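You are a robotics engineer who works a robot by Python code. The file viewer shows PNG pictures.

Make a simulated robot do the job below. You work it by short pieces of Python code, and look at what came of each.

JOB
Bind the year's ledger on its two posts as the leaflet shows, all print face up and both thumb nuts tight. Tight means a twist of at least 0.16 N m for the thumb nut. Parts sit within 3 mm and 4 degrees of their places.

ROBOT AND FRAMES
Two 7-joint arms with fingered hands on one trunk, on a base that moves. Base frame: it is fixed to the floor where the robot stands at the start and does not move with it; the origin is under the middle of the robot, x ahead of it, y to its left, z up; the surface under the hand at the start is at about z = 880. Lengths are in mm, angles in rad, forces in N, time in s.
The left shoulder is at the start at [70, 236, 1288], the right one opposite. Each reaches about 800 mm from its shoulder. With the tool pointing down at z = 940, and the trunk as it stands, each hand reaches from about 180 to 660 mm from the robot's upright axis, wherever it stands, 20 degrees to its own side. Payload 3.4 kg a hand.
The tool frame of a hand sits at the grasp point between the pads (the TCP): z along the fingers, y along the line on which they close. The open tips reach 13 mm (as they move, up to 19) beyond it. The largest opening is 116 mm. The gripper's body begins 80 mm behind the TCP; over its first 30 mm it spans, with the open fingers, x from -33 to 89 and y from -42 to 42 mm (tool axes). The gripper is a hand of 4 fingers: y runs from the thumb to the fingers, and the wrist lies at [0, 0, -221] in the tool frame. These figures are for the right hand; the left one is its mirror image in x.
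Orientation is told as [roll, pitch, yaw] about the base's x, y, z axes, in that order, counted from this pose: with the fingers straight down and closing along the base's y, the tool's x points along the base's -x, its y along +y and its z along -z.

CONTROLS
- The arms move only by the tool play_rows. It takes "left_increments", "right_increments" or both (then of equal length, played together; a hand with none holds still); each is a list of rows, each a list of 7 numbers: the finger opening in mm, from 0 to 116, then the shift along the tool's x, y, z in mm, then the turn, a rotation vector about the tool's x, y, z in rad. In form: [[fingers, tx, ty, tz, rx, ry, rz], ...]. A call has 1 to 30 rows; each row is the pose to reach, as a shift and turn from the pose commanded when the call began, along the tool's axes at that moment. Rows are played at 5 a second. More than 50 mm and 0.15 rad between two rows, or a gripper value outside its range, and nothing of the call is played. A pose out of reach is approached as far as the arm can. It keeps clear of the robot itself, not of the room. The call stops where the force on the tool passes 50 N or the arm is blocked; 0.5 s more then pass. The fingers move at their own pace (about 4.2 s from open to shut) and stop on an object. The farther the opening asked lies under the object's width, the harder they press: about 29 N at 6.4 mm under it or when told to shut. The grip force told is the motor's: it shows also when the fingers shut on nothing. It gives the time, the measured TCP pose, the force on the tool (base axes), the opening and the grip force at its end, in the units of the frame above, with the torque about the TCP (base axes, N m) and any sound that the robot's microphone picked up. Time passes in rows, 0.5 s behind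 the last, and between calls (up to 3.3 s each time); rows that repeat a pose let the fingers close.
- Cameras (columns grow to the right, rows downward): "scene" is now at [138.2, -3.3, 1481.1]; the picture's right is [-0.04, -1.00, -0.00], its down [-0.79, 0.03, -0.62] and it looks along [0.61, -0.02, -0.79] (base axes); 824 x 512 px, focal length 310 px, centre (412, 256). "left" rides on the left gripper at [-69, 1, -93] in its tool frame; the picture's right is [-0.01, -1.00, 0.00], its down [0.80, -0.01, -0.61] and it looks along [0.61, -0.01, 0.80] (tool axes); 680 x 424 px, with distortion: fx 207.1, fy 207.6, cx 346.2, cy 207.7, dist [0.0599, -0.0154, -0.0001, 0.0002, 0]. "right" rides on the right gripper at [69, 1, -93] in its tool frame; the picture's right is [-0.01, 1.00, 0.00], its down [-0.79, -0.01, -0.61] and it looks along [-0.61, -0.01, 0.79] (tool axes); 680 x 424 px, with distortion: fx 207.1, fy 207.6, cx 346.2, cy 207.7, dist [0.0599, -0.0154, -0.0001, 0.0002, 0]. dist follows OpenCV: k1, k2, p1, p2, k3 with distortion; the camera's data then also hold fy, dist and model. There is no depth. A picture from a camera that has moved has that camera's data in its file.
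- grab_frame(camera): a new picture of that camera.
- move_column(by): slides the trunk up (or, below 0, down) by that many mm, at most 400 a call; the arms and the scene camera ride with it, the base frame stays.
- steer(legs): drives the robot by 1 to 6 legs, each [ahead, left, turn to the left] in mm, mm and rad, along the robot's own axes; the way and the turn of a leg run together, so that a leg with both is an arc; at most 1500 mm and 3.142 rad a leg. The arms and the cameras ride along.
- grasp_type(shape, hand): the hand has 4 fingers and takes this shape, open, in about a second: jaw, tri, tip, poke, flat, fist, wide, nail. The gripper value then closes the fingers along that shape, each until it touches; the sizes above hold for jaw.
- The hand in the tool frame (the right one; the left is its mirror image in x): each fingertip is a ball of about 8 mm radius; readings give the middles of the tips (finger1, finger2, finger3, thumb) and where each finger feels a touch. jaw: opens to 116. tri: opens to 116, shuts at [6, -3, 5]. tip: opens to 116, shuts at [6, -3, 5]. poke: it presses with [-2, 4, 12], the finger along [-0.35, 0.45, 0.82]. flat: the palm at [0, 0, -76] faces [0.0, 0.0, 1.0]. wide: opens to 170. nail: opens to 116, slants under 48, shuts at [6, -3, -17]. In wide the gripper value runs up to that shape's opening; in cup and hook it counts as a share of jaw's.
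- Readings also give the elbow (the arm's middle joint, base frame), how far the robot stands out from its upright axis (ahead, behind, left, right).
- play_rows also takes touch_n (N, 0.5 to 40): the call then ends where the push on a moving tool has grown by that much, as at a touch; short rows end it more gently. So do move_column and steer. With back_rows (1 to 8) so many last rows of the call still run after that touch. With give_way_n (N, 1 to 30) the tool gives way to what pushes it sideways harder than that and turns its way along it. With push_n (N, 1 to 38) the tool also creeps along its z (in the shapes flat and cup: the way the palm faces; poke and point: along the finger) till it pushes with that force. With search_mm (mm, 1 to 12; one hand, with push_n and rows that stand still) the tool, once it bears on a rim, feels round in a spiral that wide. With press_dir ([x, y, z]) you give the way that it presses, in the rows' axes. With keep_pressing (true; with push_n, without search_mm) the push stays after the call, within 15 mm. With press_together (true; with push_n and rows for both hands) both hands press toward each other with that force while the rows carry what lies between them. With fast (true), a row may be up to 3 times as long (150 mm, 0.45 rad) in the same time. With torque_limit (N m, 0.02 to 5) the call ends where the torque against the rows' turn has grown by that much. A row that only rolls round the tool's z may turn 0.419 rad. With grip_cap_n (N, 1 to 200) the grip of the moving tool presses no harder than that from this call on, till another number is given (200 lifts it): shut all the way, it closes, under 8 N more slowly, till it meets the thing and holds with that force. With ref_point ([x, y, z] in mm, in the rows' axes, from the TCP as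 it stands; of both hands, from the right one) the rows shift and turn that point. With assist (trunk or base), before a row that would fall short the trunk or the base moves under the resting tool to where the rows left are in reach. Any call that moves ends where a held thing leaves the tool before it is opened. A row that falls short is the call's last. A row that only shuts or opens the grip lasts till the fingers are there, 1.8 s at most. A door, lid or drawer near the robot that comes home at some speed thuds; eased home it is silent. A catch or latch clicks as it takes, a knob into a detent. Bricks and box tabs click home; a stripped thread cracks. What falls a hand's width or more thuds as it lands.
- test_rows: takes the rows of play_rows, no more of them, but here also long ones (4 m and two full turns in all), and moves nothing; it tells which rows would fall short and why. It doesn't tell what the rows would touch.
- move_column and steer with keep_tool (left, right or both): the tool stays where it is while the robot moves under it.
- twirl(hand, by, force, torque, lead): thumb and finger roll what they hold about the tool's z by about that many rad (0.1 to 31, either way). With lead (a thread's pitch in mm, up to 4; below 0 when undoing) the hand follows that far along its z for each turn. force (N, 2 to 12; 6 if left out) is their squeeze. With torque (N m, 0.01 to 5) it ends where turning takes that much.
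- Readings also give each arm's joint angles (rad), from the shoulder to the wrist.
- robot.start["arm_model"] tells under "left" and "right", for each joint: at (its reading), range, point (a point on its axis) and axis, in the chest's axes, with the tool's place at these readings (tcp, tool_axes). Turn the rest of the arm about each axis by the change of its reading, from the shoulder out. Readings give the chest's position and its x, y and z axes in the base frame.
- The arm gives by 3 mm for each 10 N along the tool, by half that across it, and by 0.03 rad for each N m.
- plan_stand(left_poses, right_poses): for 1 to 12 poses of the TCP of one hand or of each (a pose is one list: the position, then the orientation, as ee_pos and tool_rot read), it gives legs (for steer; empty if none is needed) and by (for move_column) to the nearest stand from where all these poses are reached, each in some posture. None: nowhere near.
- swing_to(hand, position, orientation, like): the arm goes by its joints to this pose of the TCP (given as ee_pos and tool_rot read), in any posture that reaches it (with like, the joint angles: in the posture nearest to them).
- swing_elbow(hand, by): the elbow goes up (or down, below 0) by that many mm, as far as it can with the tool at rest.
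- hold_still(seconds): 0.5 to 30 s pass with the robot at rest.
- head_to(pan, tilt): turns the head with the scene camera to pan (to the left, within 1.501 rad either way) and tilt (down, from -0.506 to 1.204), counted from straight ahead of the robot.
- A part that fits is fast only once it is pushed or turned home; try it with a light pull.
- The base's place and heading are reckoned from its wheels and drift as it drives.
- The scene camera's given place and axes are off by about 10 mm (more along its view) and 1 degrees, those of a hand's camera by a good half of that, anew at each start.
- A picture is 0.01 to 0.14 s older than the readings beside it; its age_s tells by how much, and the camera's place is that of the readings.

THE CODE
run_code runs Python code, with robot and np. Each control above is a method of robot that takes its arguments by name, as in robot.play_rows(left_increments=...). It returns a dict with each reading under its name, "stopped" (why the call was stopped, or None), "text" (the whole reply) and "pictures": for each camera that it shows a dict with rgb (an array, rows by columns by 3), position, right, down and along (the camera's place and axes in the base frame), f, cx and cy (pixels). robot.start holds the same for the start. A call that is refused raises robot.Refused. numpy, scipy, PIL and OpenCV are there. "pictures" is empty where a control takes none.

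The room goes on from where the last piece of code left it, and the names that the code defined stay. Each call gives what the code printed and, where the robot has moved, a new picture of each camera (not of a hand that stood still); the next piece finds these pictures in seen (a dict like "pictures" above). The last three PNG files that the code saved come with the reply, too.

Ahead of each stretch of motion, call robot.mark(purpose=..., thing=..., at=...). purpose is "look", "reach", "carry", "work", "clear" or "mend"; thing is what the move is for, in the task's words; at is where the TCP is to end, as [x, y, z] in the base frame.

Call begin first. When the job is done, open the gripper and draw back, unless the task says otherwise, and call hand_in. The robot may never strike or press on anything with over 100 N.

Request:
begin()

```text
The code runs in /workdir/runs/start0.
time: 0.0
left_ee_pos: [464.2, 179.2, 1142.6]
left_tool_rot: [0.0, 0.002, 0.001]
left_ft_force: [-0.5, 0.3, 0.3]
left_wrist_torque: [0.01, 0.02, -0.02]
left_width: 115.9
left_grip_force: 0.1
left_shape: jaw
left_fingertips: [[-19.4, 65.3, 5.2], [19.2, 66.6, 5.7], [18.2, -65.9, 5.9], [-19.0, -66.2, 4.5]]
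left_joint angles: [1.403, 0.766, -1.129, 1.812, -1.616, 1.911, -0.56]
left_elbow: [284.4, 410.7, 1261.8]
right_ee_pos: [392.5, -238.6, 1213.0]
right_tool_rot: [0.0, 0.0, -0.001]
right_ft_force: [-0.7, -0.5, 0.4]
right_wrist_torque: [-0.02, -0.01, -0.01]
right_width: 116.3
right_grip_force: 0.1
right_shape: jaw
right_fingertips: [[19.0, 66.1, 5.4], [-18.9, 65.3, 4.3], [-18.6, -66.1, 5.2], [19.4, -66.5, 4.6]]
right_joint angles: [-0.295, 2.316, 0.576, 2.047, -0.864, 1.395, 2.314]
right_elbow: [152.7, -429.0, 1471.9]
trunk travel left (down, up): [-795.0, 145.0]
robot x, y, heading: [2.0, -1.1, 0.003]
stands out: [559.0, 263.0, 480.0, 504.0]
chest position: [4.5, -1.2, 1288.6]
chest axes: [[1.0, 0.0, -0.0025], [0.0, 1.0, 0.0002], [0.0025, -0.0002, 1.0]]
head pan, tilt: [-0.037, 0.906]
at 0 s; pictures: scene, right, left
```

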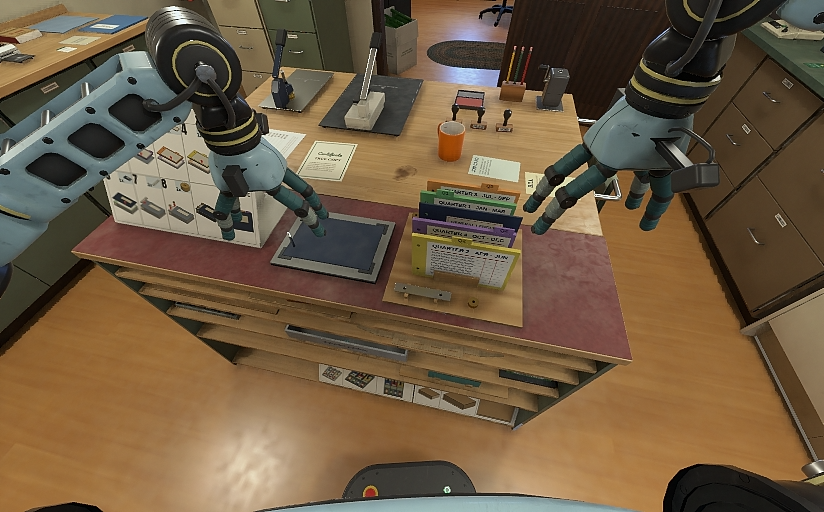

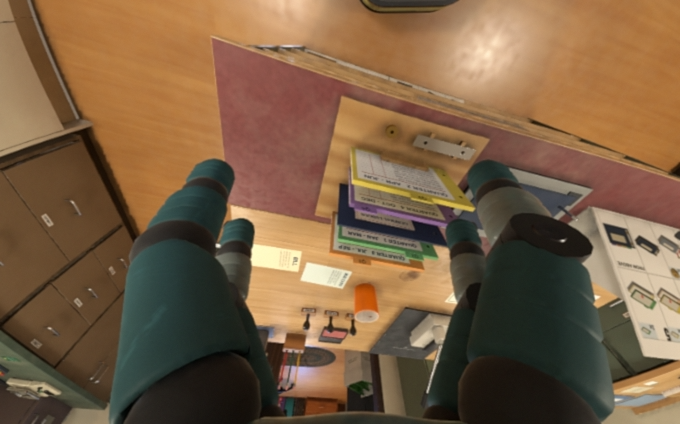

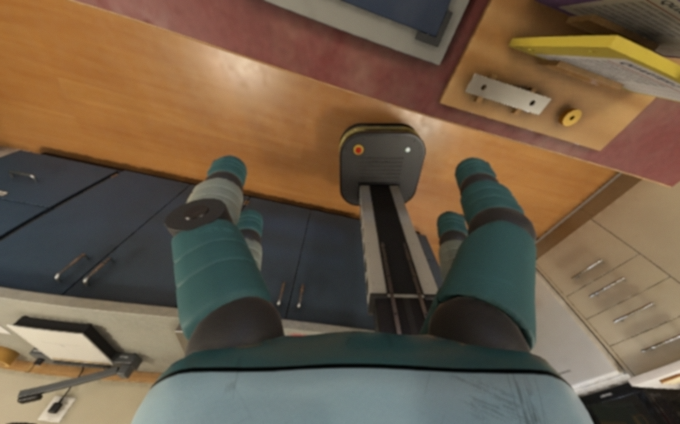

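```python
from PIL import Image
import cv2, json
print(robot.start.keys())
print({k:(v if k!='rgb' else v.shape) for k,v in robot.start['pictures']['scene'].items()})
print({k:(v if k!='rgb' else v.shape) for k,v in robot.start['pictures']['left'].items()})
print(robot.start['arm_model'])
def crop(p,box,s,name):
    im=Image.fromarray(p['rgb'] if isinstance(p,dict) else p).crop(box)
    im=im.resize((int(im.width*s),int(im.height*s)),Image.LANCZOS); im.save(name)
S0=robot.start['pictures']
crop(S0['scene'],(90,90,310,260),6,'a.png')
crop(S0['scene'],(370,160,550,340),6,'b.png')
crop(S0['scene'],(260,190,410,300),8,'c.png')
```

```text
dict_keys(['stopped', 'text', 'time', 'left_ee_pos', 'left_tool_rot', 'left_ft_force', 'left_wrist_torque', 'left_width', 'left_grip_force', 'left_shape', 'left_fingertips', 'left_joint angles', 'left_elbow', 'right_ee_pos', 'right_tool_rot', 'right_ft_force', 'right_wrist_torque', 'right_width', 'right_grip_force', 'right_shape', 'right_fingertips', 'right_joint angles', 'right_elbow', 'trunk travel left (down, up)', 'robot x, y, heading', 'stands out', 'chest position', 'chest axes', 'head pan, tilt', 'pictures', 'arm_model'])
{'position': array([ 138.2,   -3.3, 1481.1]), 'right': array([-3.600e-02, -9.994e-01, -1.000e-04]), 'down': array([-0.7878,  0.0285, -0.6153]), 'along': array([ 0.6149, -0.0221, -0.7883]), 'f': 309.5, 'cx': 412.0, 'cy': 256.0, 'age_s': 0.103, 'rgb': (512, 824, 3)}
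{'position': array([ 531.5,  179.2, 1235.1]), 'right': array([ 1.03e-02, -1.00e+00, -4.00e-04]), 'down': array([-0.7949, -0.0083,  0.6067]), 'along': array([-0.6067, -0.0059, -0.7949]), 'f': 207.1, 'cx': 346.2, 'cy': 207.7, 'fy': 207.6, 'dist': array([ 0.0599, -0.0154, -0.0001,  0.0002,  0.    ]), 'model': 'radial', 'age_s': 0.095, 'rgb': (424, 680, 3)}
{'left': {'at': [1.40255, 0.76637, -1.12993, 1.81183, -1.61635, 1.91201, -0.56008], 'range': [[-1.15192, 2.96706], [-0.40143, 2.56563], [-2.56563, 2.56563], [0.03491, 2.51327], [-2.86234, 2.86234], [-2.00713, 2.00713], [-3.00197, 3.00197]], 'point': [[66.8, 169.4, 0.2], [66.8, 236.3, 0.2], [125.1, 293.2, -9.5], [280.9, 407.3, -23.2], [353.9, 344.6, 8.3], [457.0, 179.9, 77.8], [457.2, 179.9, 22.8]], 'axis': [[0.0, -1.0, 0.0002], [0.165, 0.0002, 0.9863], [-0.7106, -0.6934, 0.119], [0.1427, -0.3076, -0.9407], [-0.4994, 0.7982, -0.3368], [0.8472, 0.5313, 0.0031], [-0.0039, 0.0003, 1.0]], 'slides': [False, False, False, False, False, False, False], 'tcp': [457.8, 179.8, -143.6], 'tool_axes': [[-1.0, 0.0, -0.0039], [0.0, 1.0, -0.0003], [0.0039, -0.0003, -1.0]]}, 'right': {'at': [-0.29444, 2.31535, 0.57526, 2.04675, -0.86481, 1.39417, 2.31413], 'range': [[-1.15192, 2.96706], [-0.40143, 2.56563], [-2.56563, 2.56563], [0.03491, 2.51327], [-2.86234, 2.86234], [-2.00713, 2.00713], [-3.00197, 3.00197]], 'point': [[66.8, -169.0, 0.3], [66.8, -235.9, 0.3], [82.8, -296.2, 53.6], [146.5, -426.4, 181.9], [234.1, -375.7, 183.6], [384.2, -238.5, 148.2], [384.5, -238.5, 93.2]], 'axis': [[0.0, -1.0, 0.0002], [-0.9577, 0.0001, 0.2878], [0.195, -0.7352, 0.6491], [-0.3435, 0.5687, 0.7474], [0.7272, 0.6646, -0.1715], [-0.6751, 0.7377, -0.0035], [0.0055, 0.0002, -1.0]], 'slides': [False, False, False, False, False, False, False], 'tcp': [385.4, -238.5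, -73.2], 'tool_axes': [[-1.0, 0.0023, -0.0055], [0.0023, 1.0, 0.0002], [0.0055, 0.0002, -1.0]]}}
at 0 s; pictures: a.png, b.png, c.png
```

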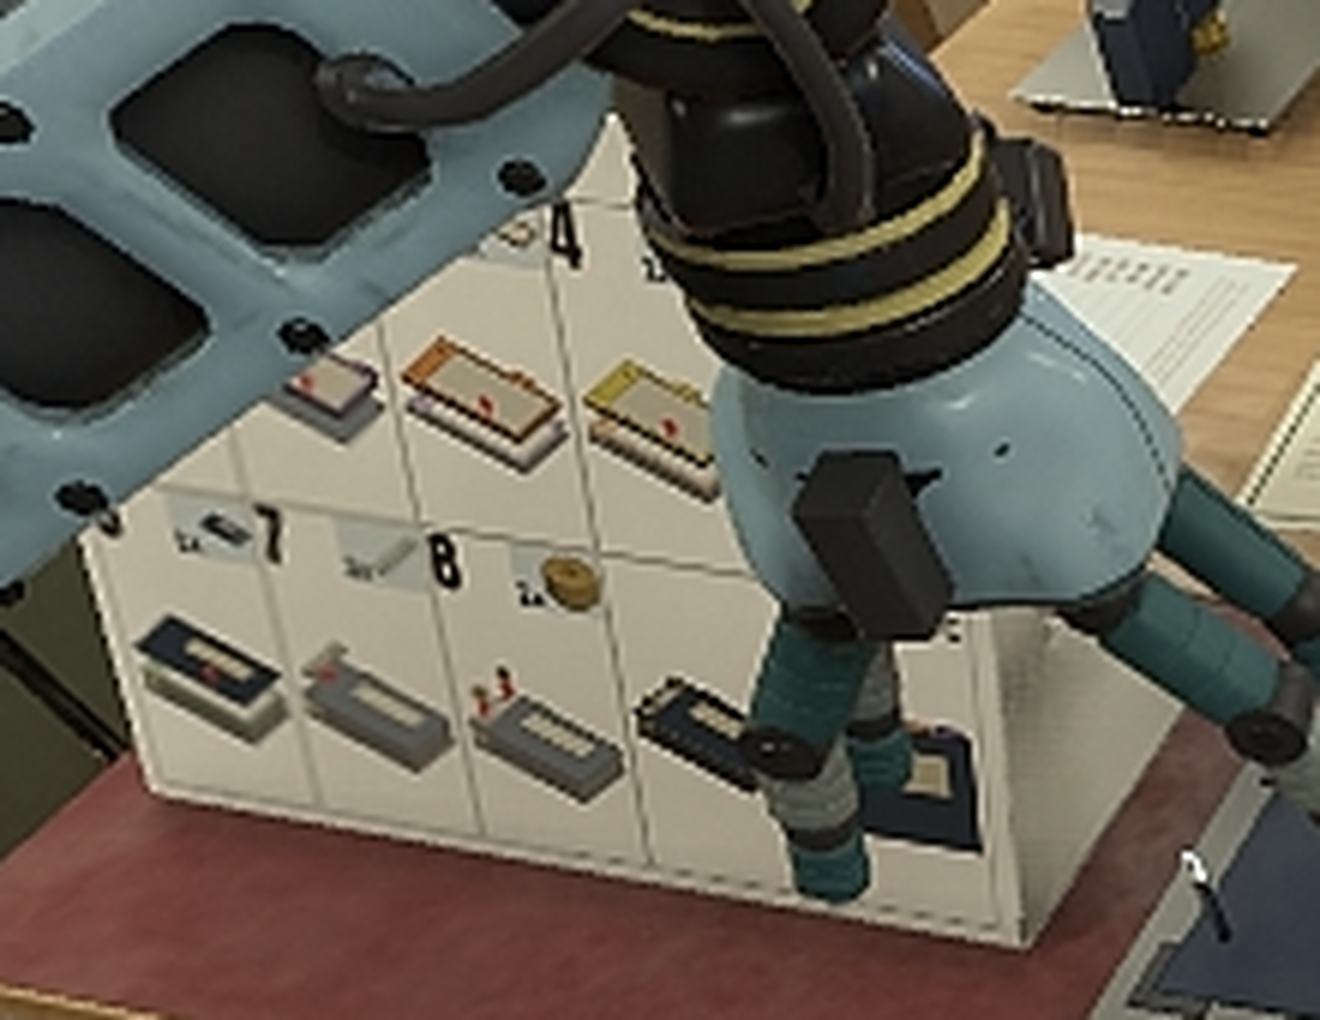

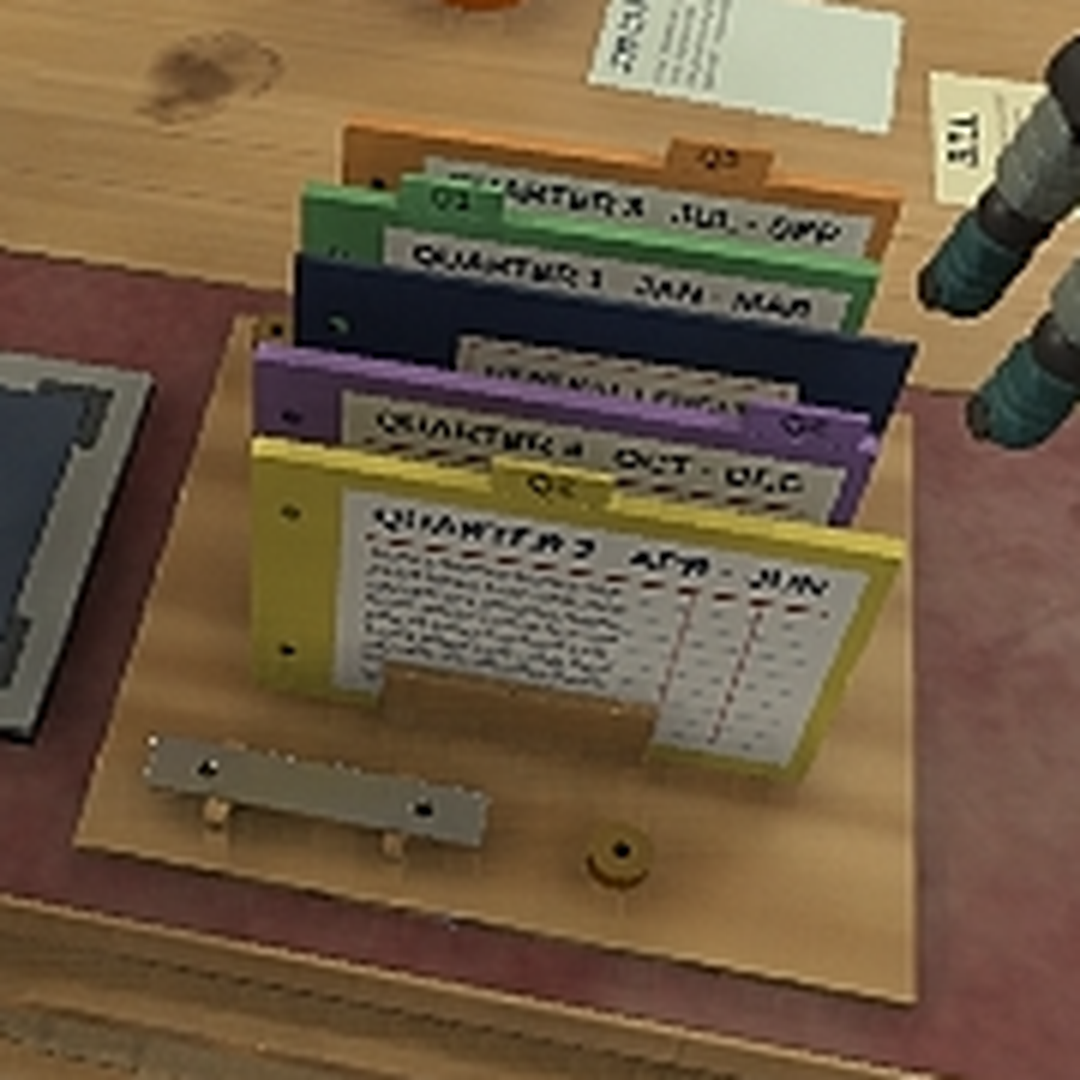

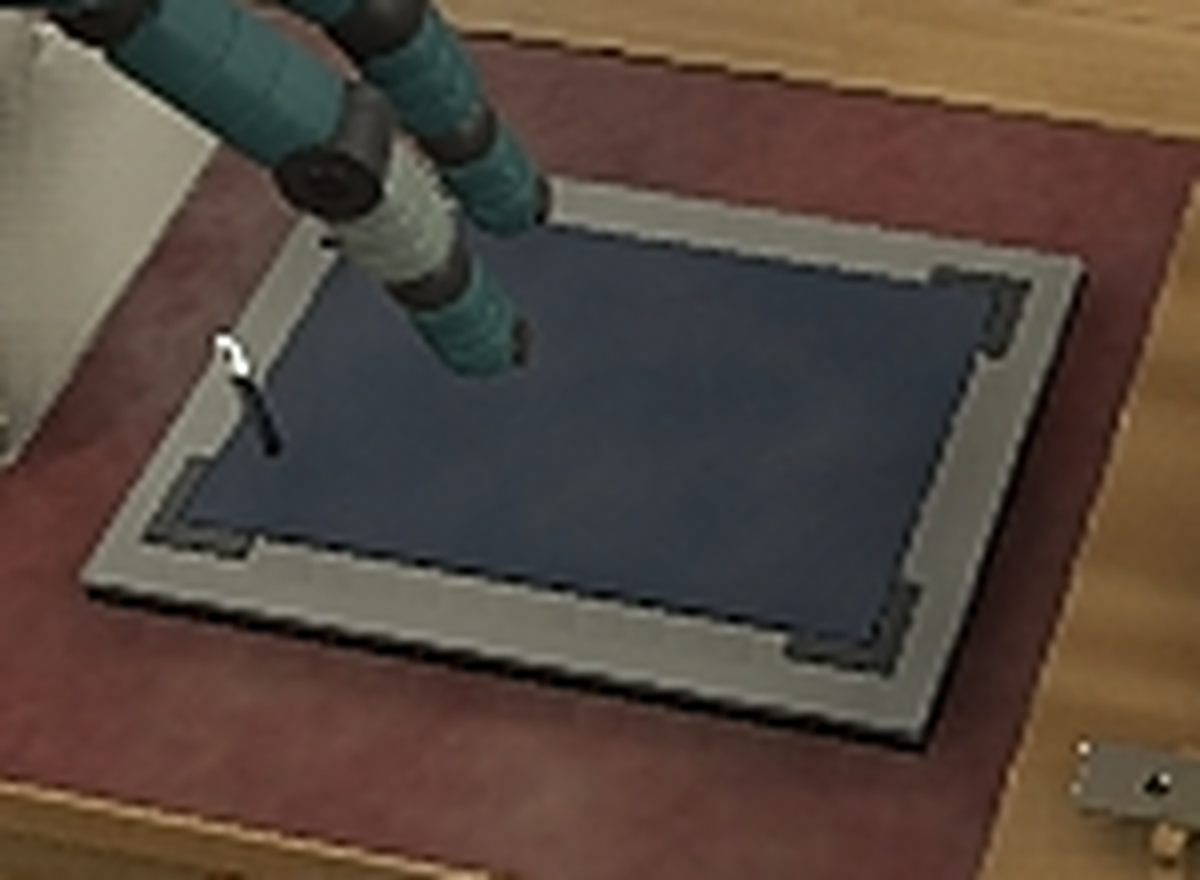

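```python
def cropr(p,box,s,name):
    im=Image.fromarray(p['rgb'] if isinstance(p,dict) else p).crop(box)
    im=im.resize((int(im.width*s),int(im.height*s)),Image.LANCZOS).rotate(180); im.save(name)
cropr(S0['right'],(560,190,680,380),6,'a.png')
cropr(S0['right'],(300,80,500,290),5,'b.png')
crop(S0['left'],(420,0,680,170),5,'c.png')
```

```text
at 0 s; pictures: a.png, b.png, c.png
```

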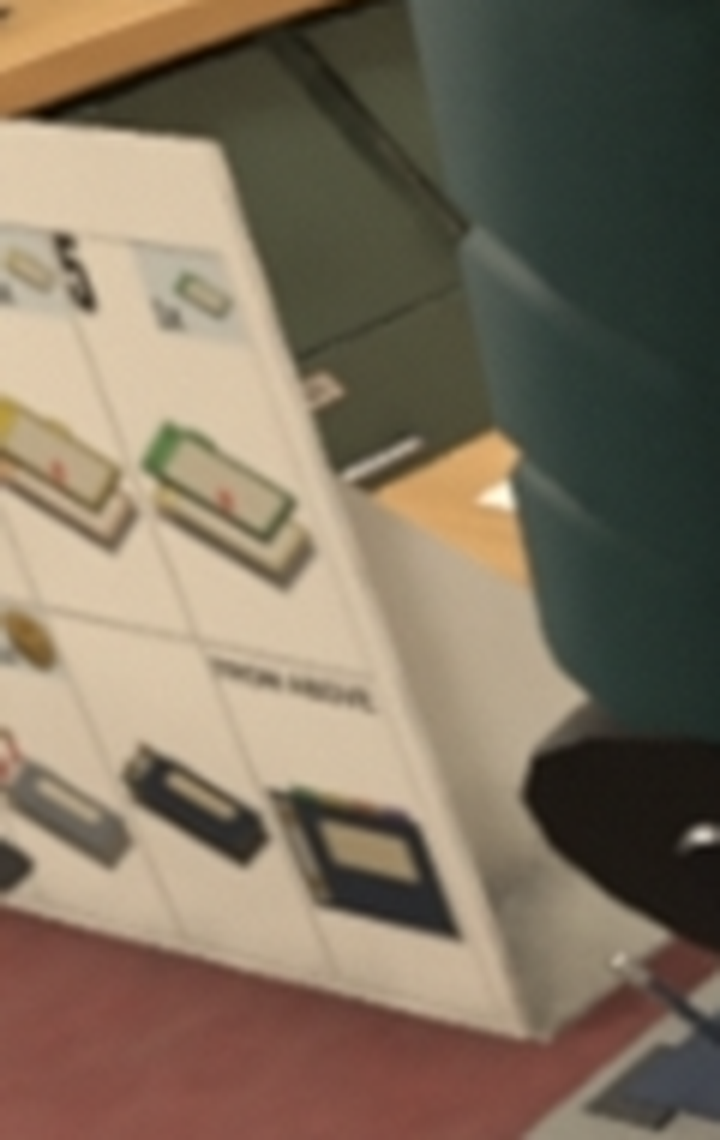

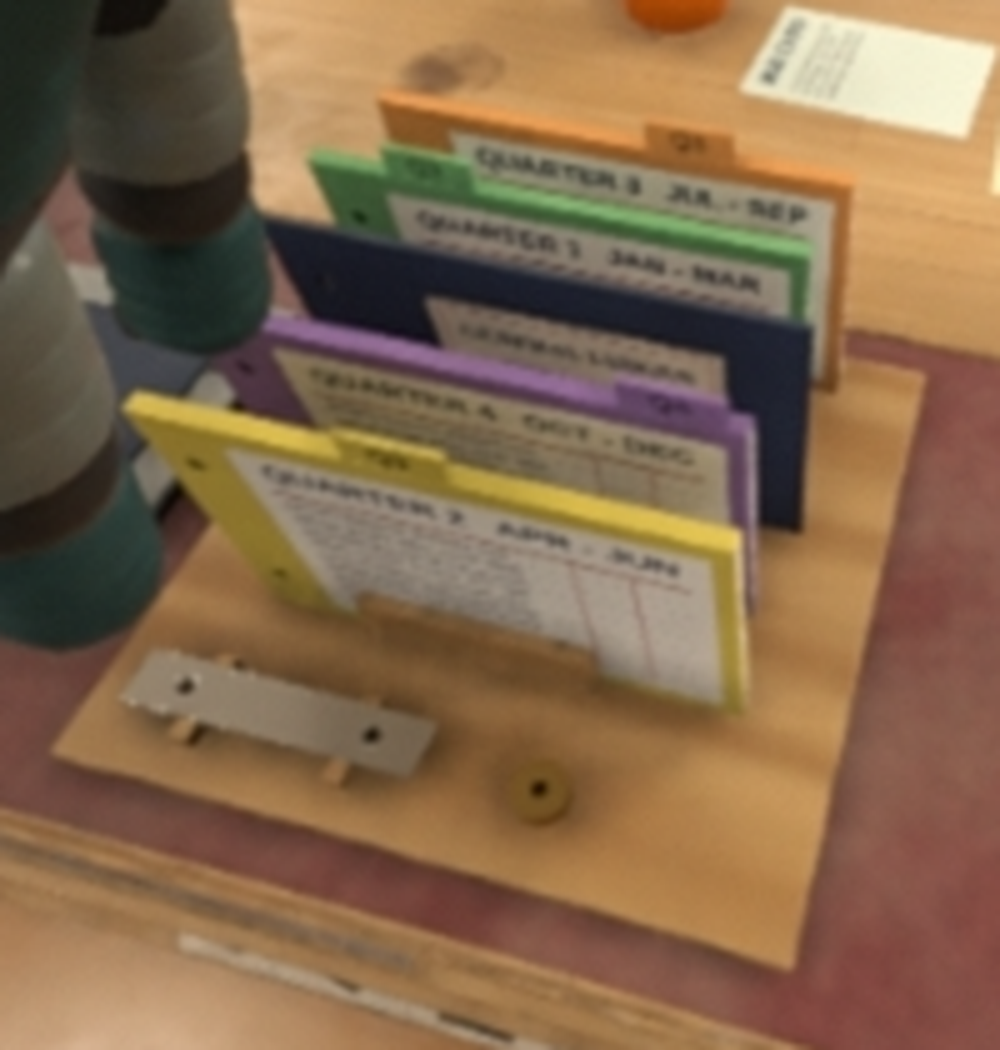

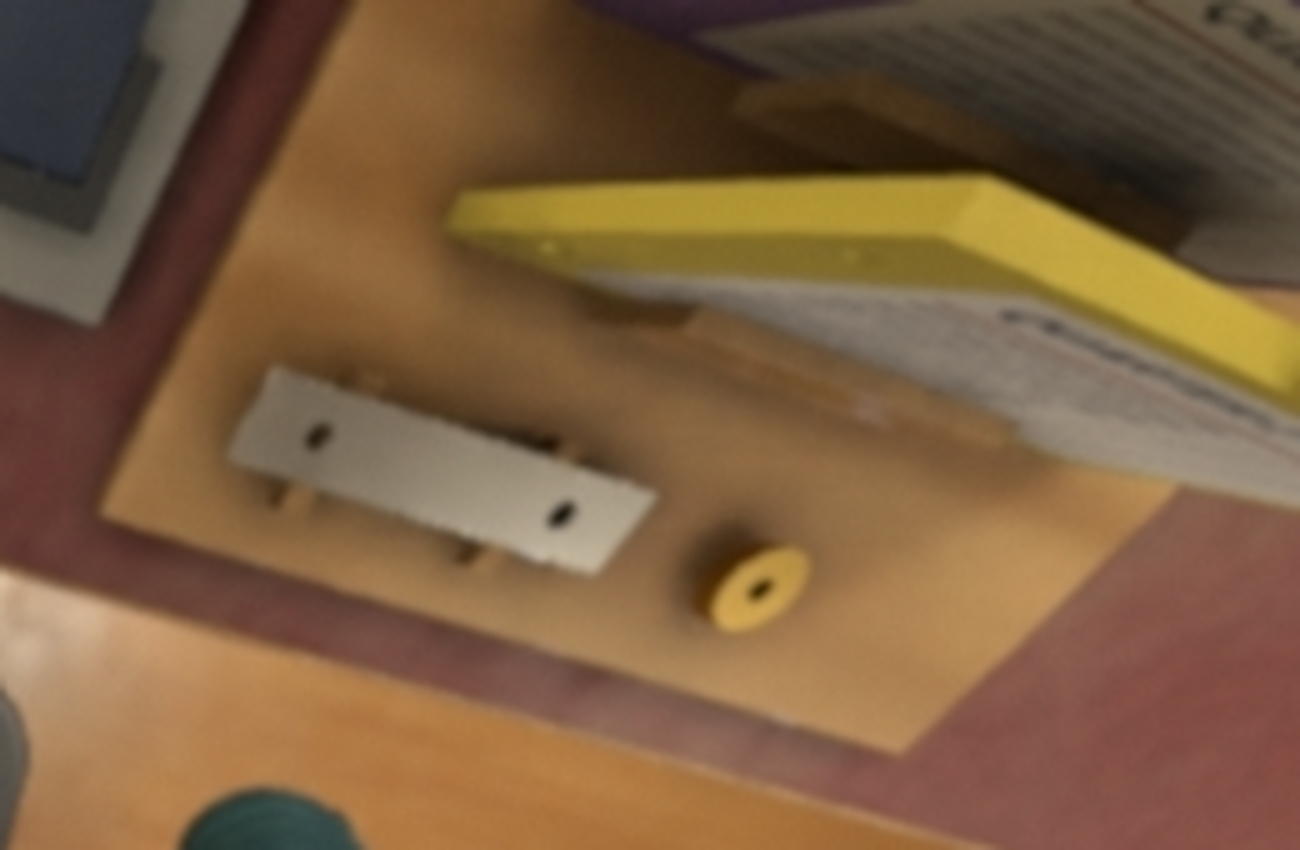

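```python
from scipy.spatial.transform import Rotation as Rot, Slerp
np.set_printoptions(precision=3,suppress=True,linewidth=160)
def camR(p):
    M=np.array([p['right'],p['down'],p['along']],float).T
    u,_,vt=np.linalg.svd(M); return u@vt
def KD(p):
    K=np.array([[p['f'],0,p['cx']],[0,p.get('fy',p['f']),p['cy']],[0,0,1.]])
    return K,np.array(p.get('dist',np.zeros(5)),float)
def ray(p,uv):
    K,D=KD(p)
    n=cv2.undistortPointsIter(np.array([[uv]],float),K,D,None,None,(3,100,1e-9))[0,0]
    d=camR(p)@np.array([n[0],n[1],1.]); return np.array(p['position'],float),d/np.linalg.norm(d)
def onz(p,uv,z):
    o,d=ray(p,uv); return o+d*(z-o[2])/d[2]
def proj(p,X):
    X=np.atleast_2d(np.array(X,float)); K,D=KD(p)
    c=(X-p['position'])@camR(p)
    return cv2.projectPoints(c,np.zeros(3),np.zeros(3),K,D)[0][:,0]
def tri(*obs):
    A=np.zeros((3,3));b=np.zeros(3);rs=[ray(p,uv) for p,uv in obs]
    for o,d in rs:
        M=np.eye(3)-np.outer(d,d);A+=M;b+=M@o
    X=np.linalg.solve(A,b)
    return X,[round(float(np.linalg.norm(np.cross(X-o,d))),1) for o,d in rs]
sc,rc,lc=S0['scene'],S0['right'],S0['left']
B=lambda x,y:(370+x/6,160+y/6)
C=lambda x,y:(260+x/8,190+y/8)
Rb=lambda x,y:(500-x/5,290-y/5)
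Lc=lambda x,y:(420+x/5,y/5)
for n,o in dict(
 nut=[(sc,B(621,850)),(rc,Rb(539,789)),(lc,Lc(760,590))],
 barh1=[(sc,B(208,769)),(rc,Rb(186,686)),(lc,Lc(319,436))],
 barh2=[(sc,B(423,809)),(rc,Rb(372,735)),(lc,Lc(562,514))],
 brdNL=[(sc,B(76,843)),(rc,Rb(52,750)),(lc,Lc(100,514))],
 brdNR=[(sc,B(916,1003)),(rc,Rb(795,968)),(lc,Lc(902,754))],
 brdFR=[(sc,B(912,414)),(rc,Rb(925,373))],
 yTL=[(sc,B(251,452)),(rc,Rb(124,410)),(lc,Lc(940,235))],
 yTR=[(sc,B(903,560)),(rc,Rb(735,552))],
 yBL=[(sc,B(256,688)),(lc,Lc(446,232))],
 yBR=[(sc,B(803,782)),(rc,Rb(742,712))],
 yh1=[(sc,B(291,513)),(rc,Rb(196,464)),(lc,Lc(855,256))],
 yh2=[(sc,B(287,650)),(rc,Rb(281,574)),(lc,Lc(549,248))],
 pTR=[(sc,B(877,450)),(rc,Rb(750,430))],
 cTR=[(sc,B(917,346)),(rc,Rb(812,326))],
 gTL=[(sc,B(303,192)),(rc,Rb(309,160))],
 gTR=[(sc,B(879,275)),(rc,Rb(808,255))],
 oTL=[(sc,B(343,128)),(rc,Rb(379,103))],
 oTR=[(sc,B(900,200)),(rc,Rb(850,190))],
 ).items(): print(n,*tri(*o))
for n,uv in dict(NL=C(80,580),NR=C(922,737),FR=C(1083,260),cNL=C(180,520),cNR=C(875,643),cFR=C(1005,288),post=C(275,452)).items(): print(n,onz(sc,uv,890))
print(onz(sc,B(277,330),895))
print(onz(sc,(73,252),880),onz(sc,(631,360),880))
print(onz(sc,(116,222),880),onz(sc,(261,247),880))
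```

```text
nut [ 450.87  -147.761  908.454] [7.7, 6.3, 4.1]
barh1 [491.097  -4.905 909.831] [6.3, 5.5, 3.9]
barh2 [471.435 -80.718 908.07 ] [7.0, 6.0, 4.1]
brdNL [470.512  43.073 898.351] [5.4, 5.0, 3.5]
brdNR [ 395.179 -242.005  894.175] [9.0, 7.8, 3.9]
brdFR [ 708.162 -331.006  845.922] [7.6, 7.6]
yTL [ 535.108  -21.47  1028.849] [6.7, 6.0, 6.0]
yTR [ 494.895 -226.933 1012.662] [6.5, 6.5]
yBL [529.664 -17.992 909.953] [1.3, 1.3]
yBR [ 492.339 -225.766  882.881] [6.6, 6.6]
yh1 [ 531.533  -34.55  1002.26 ] [6.4, 5.8, 5.8]
yh2 [531.285 -34.77  923.986] [6.8, 6.0, 5.5]
pTR [ 548.673 -232.524 1005.526] [5.8, 5.8]
cTR [ 596.785 -257.4   1007.039] [5.1, 5.1]
gTL [ 688.537  -42.549 1009.954] [2.1, 2.1]
gTR [ 646.338 -258.306  996.065] [4.4, 4.4]
oTL [ 734.851  -61.14  1004.264] [1.2, 1.2]
oTR [ 694.728 -279.734  990.18 ] [4.6, 4.6]
NL [591.856 319.13  890.   ]
NR [527.01   66.333 890.   ]
FR [713.251  20.054 890.   ]
cNL [613.714 294.381 890.   ]
cNR [560.266  81.27  890.   ]
cFR [701.456  45.632 890.   ]
post [639.716 270.858 890.   ]
[734.232 -35.898 895.   ]
[650.173 822.7   880.   ] [ 334.323 -438.     880.   ]
[752.056 772.927 880.   ] [649.588 359.265 880.   ]
at 0 s; pictures: none, as the robot has not moved
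```

```python
print('button',tri((sc,(371,492)),(lc,(358,150))), tri((sc,(447,490)),(lc,(408,149))))
for z in (150,200,250,300): print(z,onz(sc,(410,461),z),onz(lc,(381,125),z),onz(rc,(405,13),z))
print('cab foot',onz(sc,(514,429),0),onz(sc,(234,363),0))
th=np.radians(-14.4)
U=np.array([np.sin(th),-np.cos(th),0]);V=np.array([np.cos(th),np.sin(th),0]);Z=np.array([0,0,1.])
TW=np.array([U,V,Z]).T
W=lambda u,v,z:TW@np.array([u,v,z],float)
T=lambda X:np.array(X)@TW
print(T(onz(sc,(514,429),0)),T(onz(sc,(234,363),0)))
R0=np.diag([-1.,1,-1])
rpy2R=lambda r:Rot.from_euler('xyz',r).as_matrix()@R0
R2rpy=lambda R:Rot.from_matrix(R@R0).as_euler('xyz')
def frame(y,z):
    z=np.array(z,float);z/=np.linalg.norm(z);y=np.array(y,float);y=y-z*(y@z);y/=np.linalg.norm(y);return np.array([np.cross(y,z),y,z]).T
pose=lambda p,R:[float(x) for x in list(p)+list(R2rpy(R))]
import warnings;warnings.filterwarnings('ignore')
r=robot.plan_stand(left_poses=[pose(W(-340,540,925),frame(Z,V)),pose(W(-422,632,945),frame(U,-Z))],right_poses=[pose(W(0,735,1000),frame(-V,-Z)),pose(W(0,735,1150),frame(-V,-Z)),pose(W(-149,720,895),frame(-U,-Z))])
print(r['text'])
print('leaflet top',T(tri((sc,(192,109)),(rc,(680-220/6,380-143/6)))[0]), T(tri((sc,(261,247)),(rc,(680-545/6,380-1040/6)))[0]))
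crop(sc,(200,260,660,512),3,'a.png')
```

```text
button (array([156.058, 120.681, 299.315]), [0.1, 0.1]) (array([ 153.902, -114.119,  281.661]), [2.4, 2.4])
150 [242.089   0.295 150.   ] [225.457   2.031 150.   ] [230.661  -2.616 150.   ]
200 [238.186   0.16  200.   ] [239.56   10.195 200.   ] [234.586 -12.822 200.   ]
250 [234.284   0.025 250.   ] [253.662  18.358 250.   ] [238.511 -23.028 250.   ]
300 [230.381  -0.11  300.   ] [267.764  26.522 300.   ] [242.436 -33.235 300.   ]
cab foot [ 350.995 -442.193    0.   ] [675.719 829.03    0.   ]
[341.011 449.936   0.   ] [-971.029  448.318    0.   ]
legs: [[225.0, 300.0, 0.0]]
by: -100.0
leaflet top [-802.852  836.48  1066.534] [-515.548  544.766  872.075]
at 0 s; pictures: scene, a.png
```

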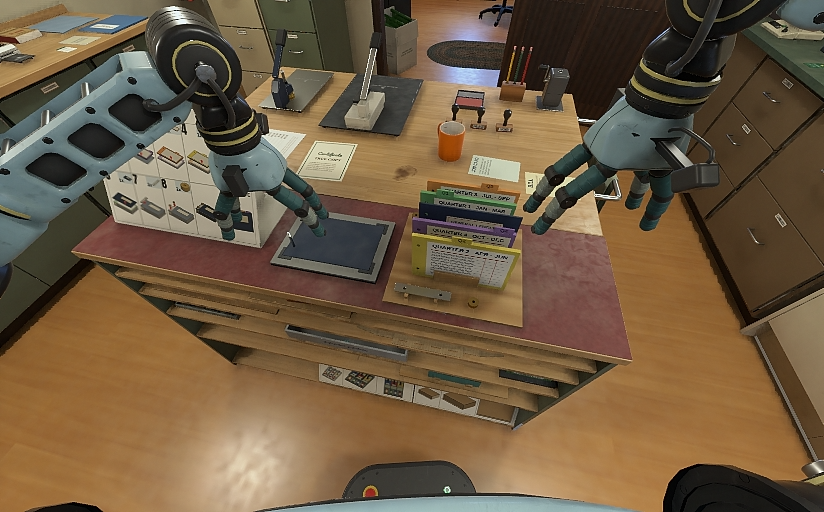

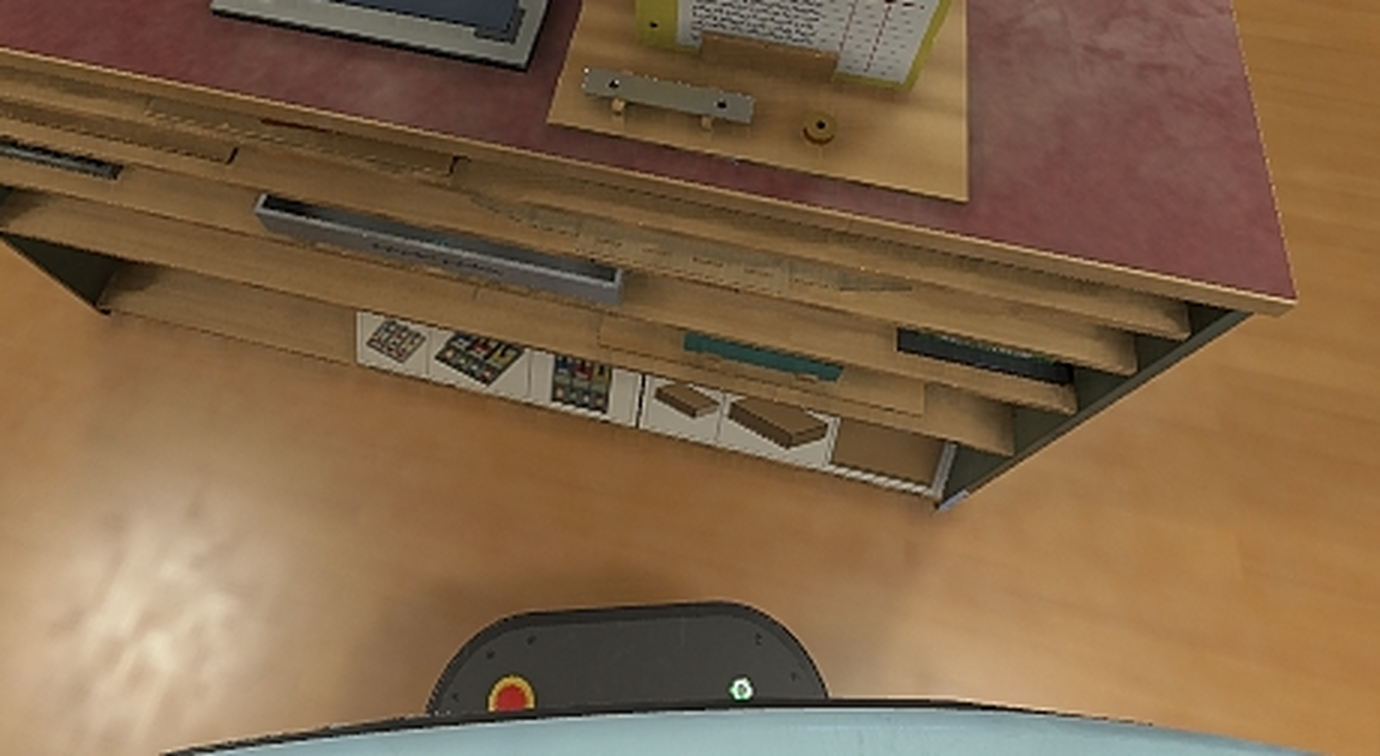

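```python
from scipy.optimize import least_squares
AM=robot.start['arm_model']
def fk(h,q):
    m=AM[h];R=np.eye(3);t=np.zeros(3);pts=[]
    for i in range(7):
        a=np.array(m['axis'][i]);a=a/np.linalg.norm(a);p=np.array(m['point'][i])
        pts.append(R@p+t)
        Ri=Rot.from_rotvec(a*(q[i]-m['at'][i])).as_matrix()
        t=R@(p-Ri@p)+t;R=R@Ri
    return R@np.array(m['tcp'])+t,R@np.array(m['tool_axes']).T,pts
def ik(h,p,R,q0,ch,w=2.):
    cp,cR=ch;pl=(np.array(p)-cp)@cR;Rl=cR.T@R
    rg=np.array(AM[h]['range']);mid=rg.mean(1);hw=(rg[:,1]-rg[:,0])/2
    def f(q):
        a,b,_=fk(h,q)
        return np.r_[a-pl,300*Rot.from_matrix(b@Rl.T).as_rotvec(),w*(q-q0),1.0*((q-mid)/hw)**5]
    s=least_squares(f,np.clip(q0,rg[:,0]+.03,rg[:,1]-.03),bounds=(rg[:,0]+.02,rg[:,1]-.02))
    return s.x,np.linalg.norm(s.fun[:6]),cp+cR@fk(h,s.x)[2][3]
def follow(h,q,keys,ch,show=True):
    cp,cR=ch;a,b,_=fk(h,q);p0,Ra=cp+cR@a,cR@b
    for n,p,R in keys:
        sl=Slerp([0,1],Rot.from_matrix([Ra,R]));me=0
        for s in np.linspace(0,1,9)[1:]:
            q,e,el=ik(h,p0+(p-p0)*s,sl(s).as_matrix(),q,ch);me=max(me,e)
        if show:print(h,n,q.round(2),'err',round(e,1),round(me,1),'elbow',T(el).round())
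        p0,Ra=p,R
    return q
cR=Rot.from_euler('z',th).as_matrix()
def handover(c,tilt,psi):
    # section axes at the handover
    eu=np.cos(psi)*V+np.sin(psi)*U; er0=np.cross(eu,Z)
    er=np.cos(tilt)*er0-np.sin(tilt)*Z; en=np.cross(er,eu)
    return er,eu,en
for su,sv,cz in [(-180,140,1288),(-180,140,1230),(-230,140,1250)]:
  ch=(W(su,sv,cz),cR);print('stand',su,sv,cz)
  c=W(su-20,500,1150);er,eu,en=handover(c,np.radians(35),np.radians(90))
  for sg in (1,-1):
    follow('right',np.array(robot.start['right_joint angles']),[('purple',W(0,580,1000),frame(-sg*V,-Z)),('up',W(0,580,1170),frame(-sg*V,-Z)),('ho',c+50*eu,frame(sg*en,-eu)),('orange up',W(0,735,1150),frame(-sg*V,-Z)),('orange',W(0,735,1000),frame(-sg*V,-Z))],ch)
  for sg in (1,-1):
    follow('left',np.array(robot.start['left_joint angles']),[('ho',c-50*eu,frame(sg*en,eu)),('above',W(-340,540,980),frame(sg*Z,V)),('place',W(-340,540,925),frame(sg*Z,V)),('back',W(-340,490,925),frame(sg*Z,V))],ch)
```

```text
stand -180 140 1288
right purple [-1.08  2.49  0.77  1.9  -1.32  1.01  1.01] err 0.0 0.0 elbow [ 206.  419. 1378.]
right up [-0.8   2.4   0.97  1.86 -1.05  1.4   0.91] err 0.0 0.0 elbow [ 222.  375. 1429.]
right ho [-1.13  2.17  0.57  2.16  0.75  0.78 -0.09] err 0.1 0.1 elbow [ 272.  369. 1338.]
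right orange up [-1.13  2.55  1.14  1.33 -1.19  1.42  0.64] err 43.1 43.1 elbow [ 188.  430. 1381.]
right orange [-1.13  2.55  0.78  1.51 -1.14  0.97  0.66] err 71.5 71.5 elbow [ 193.  430. 1371.]
right purple [-0.76  2.55  0.1   1.93 -0.32  0.49  2.98] err 127.4 127.4 elbow [ 207.  384. 1435.]
right up [-0.31  2.55  0.07  1.91 -0.3   0.94  2.98] err 144.9 144.9 elbow [ 208.  302. 1497.]
right ho [-0.96  2.42  0.32  2.16  1.04  0.98  2.85] err 0.0 132.0 elbow [ 230.  395. 1388.]
right orange up [-0.9   2.55  0.53  1.24 -0.5   1.14  2.98] err 153.3 153.3 elbow [ 197.  405. 1416.]
right orange [-1.13  2.55  0.49  1.31 -0.48  0.82  2.98] err 142.5 151.5 elbow [ 198.  429. 1365.]
left ho [ 0.96  1.31 -1.39  2.14 -0.07  0.75  0.58] err 0.0 0.0 elbow [-674.  289. 1237.]
left above [ 0.06  0.87 -1.27  2.11  1.79  1.29 -1.27] err 0.0 0.0 elbow [-608.  228. 1093.]
left place [ 0.04  0.78 -1.27  1.88  1.7   1.27 -1.13] err 0.0 0.0 elbow [-588.  224. 1074.]
left back [-0.08  0.8  -1.29  1.93  1.6   1.34 -1.12] err 0.0 0.0 elbow [-594.  199. 1078.]
left ho [ 0.36  1.21 -0.72  2.14 -0.38  0.79 -2.3 ] err 0.0 0.0 elbow [-665.  268. 1188.]
left above [-0.83 -0.33 -0.1   2.11 -0.59  0.3  -2.87] err 0.0 0.0 elbow [-326.   36. 1093.]
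left place [-0.74 -0.35 -0.01  1.88 -0.54  0.45 -2.92] err 0.0 0.0 elbow [-321.   56. 1079.]
left back [-0.9  -0.35 -0.03  1.93 -0.48  0.55 -2.97] err 0.0 0.0 elbow [-323.   24. 1106.]
stand -180 140 1230
right purple [-0.97  2.44  0.83  1.93 -1.23  1.14  0.98] err 0.0 0.0 elbow [ 217.  401. 1340.]
right up [-0.74  2.42  1.05  1.77 -0.98  1.54  0.88] err 0.0 0.0 elbow [ 218.  367. 1384.]
right ho [-1.12  1.99  0.79  2.24  0.5   0.65  0.27] err 0.0 0.0 elbow [ 297.  333. 1269.]
right orange up [-1.13  2.55  1.3   1.26 -1.23  1.58  0.64] err 45.5 45.5 elbow [ 186.  429. 1327.]
right orange [-1.13  2.55  0.91  1.44 -1.15  1.15  0.65] err 54.7 54.7 elbow [ 191.  430. 1317.]
right purple [-0.58  2.55  0.07  1.96 -0.31  0.63  2.98] err 132.6 132.6 elbow [ 208.  355. 1405.]
right up [-0.22  2.55  0.11  1.83 -0.31  1.11  2.98] err 152.0 152.0 elbow [ 207.  283. 1447.]
right ho [-0.71  2.44  0.25  2.24  1.09  0.99  2.97] err 0.0 144.7 elbow [ 227.  366. 1375.]
right orange up [-0.82  2.55  0.57  1.19 -0.52  1.26  2.98] err 159.7 159.7 elbow [ 197.  395. 1373.]
right orange [-1.07  2.55  0.54  1.25 -0.5   0.96  2.98] err 145.4 157.5 elbow [ 197.  424. 1321.]
left ho [ 1.13  1.37 -1.39  2.22 -0.05  0.73  0.74] err 0.0 0.0 elbow [-679.  283. 1201.]
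left above [ 0.37  0.98 -1.52  2.32  1.97  1.45 -1.36] err 0.0 0.0 elbow [-628.  272. 1067.]
left place [ 0.27  0.9  -1.48  2.12  1.87  1.41 -1.25] err 0.0 0.0 elbow [-614.  260. 1046.]
left back [ 0.11  0.93 -1.48  2.17  1.73  1.46 -1.26] err 0.0 0.0 elbow [-618.  231. 1045.]
left ho [ 0.47  1.27 -0.67  2.22 -0.34  0.76 -2.15] err 0.0 0.0 elbow [-672.  271. 1154.]
left above [-0.9  -0.28 -0.2   2.32 -0.71  0.13 -2.77] err 0.0 0.1 elbow [-335.   21. 1045.]
left place [-0.84 -0.35 -0.1   2.12 -0.67  0.31 -2.81] err 0.0 0.0 elbow [-320.   36. 1037.]
left back [-1.03 -0.34 -0.12  2.17 -0.56  0.43 -2.91] err 0.0 0.0 elbow [-321.    3. 1073.]
stand -230 140 1250
right purple [-0.92  2.34  0.69  1.94 -1.26  1.08  0.86] err 0.0 0.0 elbow [ 189.  382. 1356.]
right up [-0.65  2.32  0.87  1.83 -1.    1.49  0.76] err 0.0 0.0 elbow [ 192.  343. 1401.]
right ho [-1.13  2.04  0.73  2.22  0.56  0.68  0.16] err 0.0 0.0 elbow [ 241.  343. 1291.]
right orange up [-1.13  2.55  1.21  1.16 -1.2   1.57  0.51] err 25.1 25.1 elbow [ 137.  429. 1344.]
right orange [-1.13  2.55  0.8   1.36 -1.08  1.11  0.53] err 40.9 40.9 elbow [ 142.  430. 1334.]
right purple [-0.61  2.55  0.01  1.91 -0.36  0.64  2.98] err 106.7 106.7 elbow [ 159.  360. 1420.]
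right up [-0.23  2.55  0.05  1.8  -0.36  1.12  2.98] err 123.6 123.6 elbow [ 158.  286. 1465.]
right ho [-0.79  2.44  0.27  2.21  1.08  0.99  2.92] err 0.0 119.5 elbow [ 177.  377. 1381.]
right orange up [-0.88  2.55  0.57  1.09 -0.58  1.32  2.98] err 129.5 130.7 elbow [ 147.  403. 1381.]
right orange [-1.13  2.55  0.53  1.15 -0.55  1.01  2.98] err 117.7 127.7 elbow [ 147.  429. 1328.]
left ho [ 1.07  1.36 -1.39  2.2  -0.06  0.73  0.68] err 0.0 0.0 elbow [-728.  285. 1214.]
left above [ 0.15  0.75 -1.34  2.18  1.87  1.36 -1.48] err 0.0 0.1 elbow [-631.  248. 1034.]
left place [ 0.1   0.68 -1.32  1.98  1.77  1.32 -1.33] err 0.0 0.0 elbow [-617.  237. 1022.]
left back [-0.03  0.7  -1.35  2.03  1.65  1.37 -1.33] err 0.0 0.0 elbow [-622.  207. 1023.]
left ho [ 0.43  1.25 -0.69  2.2  -0.35  0.77 -2.21] err 0.0 0.0 elbow [-721.  270. 1167.]
left above [-0.9  -0.38 -0.28  2.2  -0.63  0.22 -2.98] err 7.3 7.3 elbow [-357.   28. 1072.]
left place [-0.82 -0.38 -0.17  2.01 -0.57  0.35 -2.98] err 12.7 12.7 elbow [-360.   43. 1056.]
left back [-1.   -0.38 -0.18  2.06 -0.57  0.47 -2.98] err 15.3 15.3 elbow [-360.   11. 1089.]
at 0 s; pictures: none, as the robot has not moved
```

```python
import itertools,time
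def marg(h,p,R,q0,ch):
    cp,cR_=ch;pl=(np.array(p)-cp)@cR_;Rl=cR_.T@R
    rg=np.array(AM[h]['range']);mid=rg.mean(1);hw=(rg[:,1]-rg[:,0])/2
    def f(q):
        a,b,_=fk(h,q)
        return np.r_[a-pl,300*Rot.from_matrix(b@Rl.T).as_rotvec(),3*np.exp(-3*(hw-abs(q-mid)))]
    s=least_squares(f,np.clip(q0,rg[:,0]+.03,rg[:,1]-.03),bounds=(rg[:,0]+.01,rg[:,1]-.01),max_nfev=25)
    e=np.linalg.norm(s.fun[:6]);m=(hw-abs(s.x-mid)).min()
    return round(m,2) if e<2 else -round(e)
t0=time.time()
qr=np.array([-.9,2.3,.7,1.9,-1.2,1.1,.9]);ql=np.array([.1,.7,-1.3,2,1.8,1.3,-1.3])
for su,hd in [(-300,-14.4),(-350,-14.4),(-260,-7),(-310,-7),(-220,0),(-270,0),(-320,0)]:
    sv,cz=130,1250
    ch=(W(su,sv,cz),Rot.from_euler('z',np.radians(hd)).as_matrix())
    print(su,hd,[marg('right',p,R,qr,ch) for p,R in [(W(-10,735,1000),frame(-V,-Z)),(W(-10,735,1150),frame(-V,-Z)),(W(-149,720,895),frame(-V,-Z)),(W(-422,632,940),frame(-V,-Z)),(W(-422,592,940),frame(-U,-Z))]],
      [marg('left',p,R,q,ch) for p,R,q in [(W(-340,540,925),frame(Z,V),ql),(W(-340,490,980),frame(Z,V),ql),(W(-422,632,940),frame(-U,-Z),np.array(robot.start['left_joint angles'])),(W(-149,720,895),frame(-U,-Z),np.array(robot.start['left_joint angles'])),(W(30,473,895),frame(-U,-Z),np.array(robot.start['left_joint angles']))]],round(time.time()-t0))
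```

```text
-300 -14.4 [-30, -15, -106, -216, -204] [np.float64(0.69), np.float64(0.43), np.float64(0.64), -72, -110] 0
-350 -14.4 [-23, -9, -86, -179, -167] [np.float64(0.64), np.float64(0.57), np.float64(0.65), -100, -150] 0
-260 -7 [np.float64(0.02), np.float64(0.08), -80, -203, -194] [np.float64(0.67), np.float64(0.39), np.float64(0.5), -81, -108] 1
-310 -7 [np.float64(0.05), np.float64(0.13), -58, -165, -155] [np.float64(0.71), np.float64(0.51), np.float64(0.56), -108, -148] 1
-220 0 [np.float64(0.14), np.float64(0.21), -58, -191, -185] [np.float64(0.66), np.float64(0.36), np.float64(0.54), -90, -103] 1
-270 0 [np.float64(0.19), np.float64(0.28), -35, -153, -146] [np.float64(0.75), np.float64(0.46), np.float64(0.58), -116, -143] 1
-320 0 [np.float64(0.23), np.float64(0.33), -16, -116, -108] [np.float64(0.6), np.float64(0.58), np.float64(0.44), -144, -182] 2
at 0 s; pictures: none, as the robot has not moved
```

```python
crop(lc,(320,110,440,220),8,'a.png')
cropr(rc,(200,0,560,130),4,'b.png')
for uv in [(340,140),(345,127),(381,123),(414,127),(425,145),(420,195),(343,195)]: print(uv,onz(lc,uv,290).round(),onz(lc,uv,100).round())
for uv in [(362,3),(372,12),(405,13),(435,11),(455,1)]: print(uv,onz(rc,uv,100).round(),T(onz(rc,uv,100)).round(),T(onz(rc,uv,200)).round())
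print(W(-305,130,0))
```

```text
(340, 140) [198. 205. 290.] [132. 210. 100.]
(345, 127) [256. 182. 290.] [200. 183. 100.]
(381, 123) [273.  26. 290.] [221.  -5. 100.]
(414, 127) [ 257. -120.  290.] [ 201. -180.  100.]
(425, 145) [ 177. -188.  290.] [ 106. -262.  100.]
(420, 195) [ -99. -229.  290.] [-226. -311.  100.]
(343, 195) [-103.  191.  290.] [-230.  193.  100.]
(362, 3) [ 195. -173.  100.] [119. 231. 100.] [121. 243. 200.]
(372, 12) [ 221. -130.  100.] [ 71. 247. 100.] [ 77. 257. 200.]
(405, 13) [227.   8. 100.] [-64. 218. 100.] [-46. 230. 200.]
(435, 11) [224. 130. 100.] [-182.  184.  100.] [-154.  200.  200.]
(455, 1) [197. 203. 100.] [-246.  140.  100.] [-213.  160.  200.]
[201.766 263.088   0.   ]
at 0 s; pictures: a.png, b.png
```

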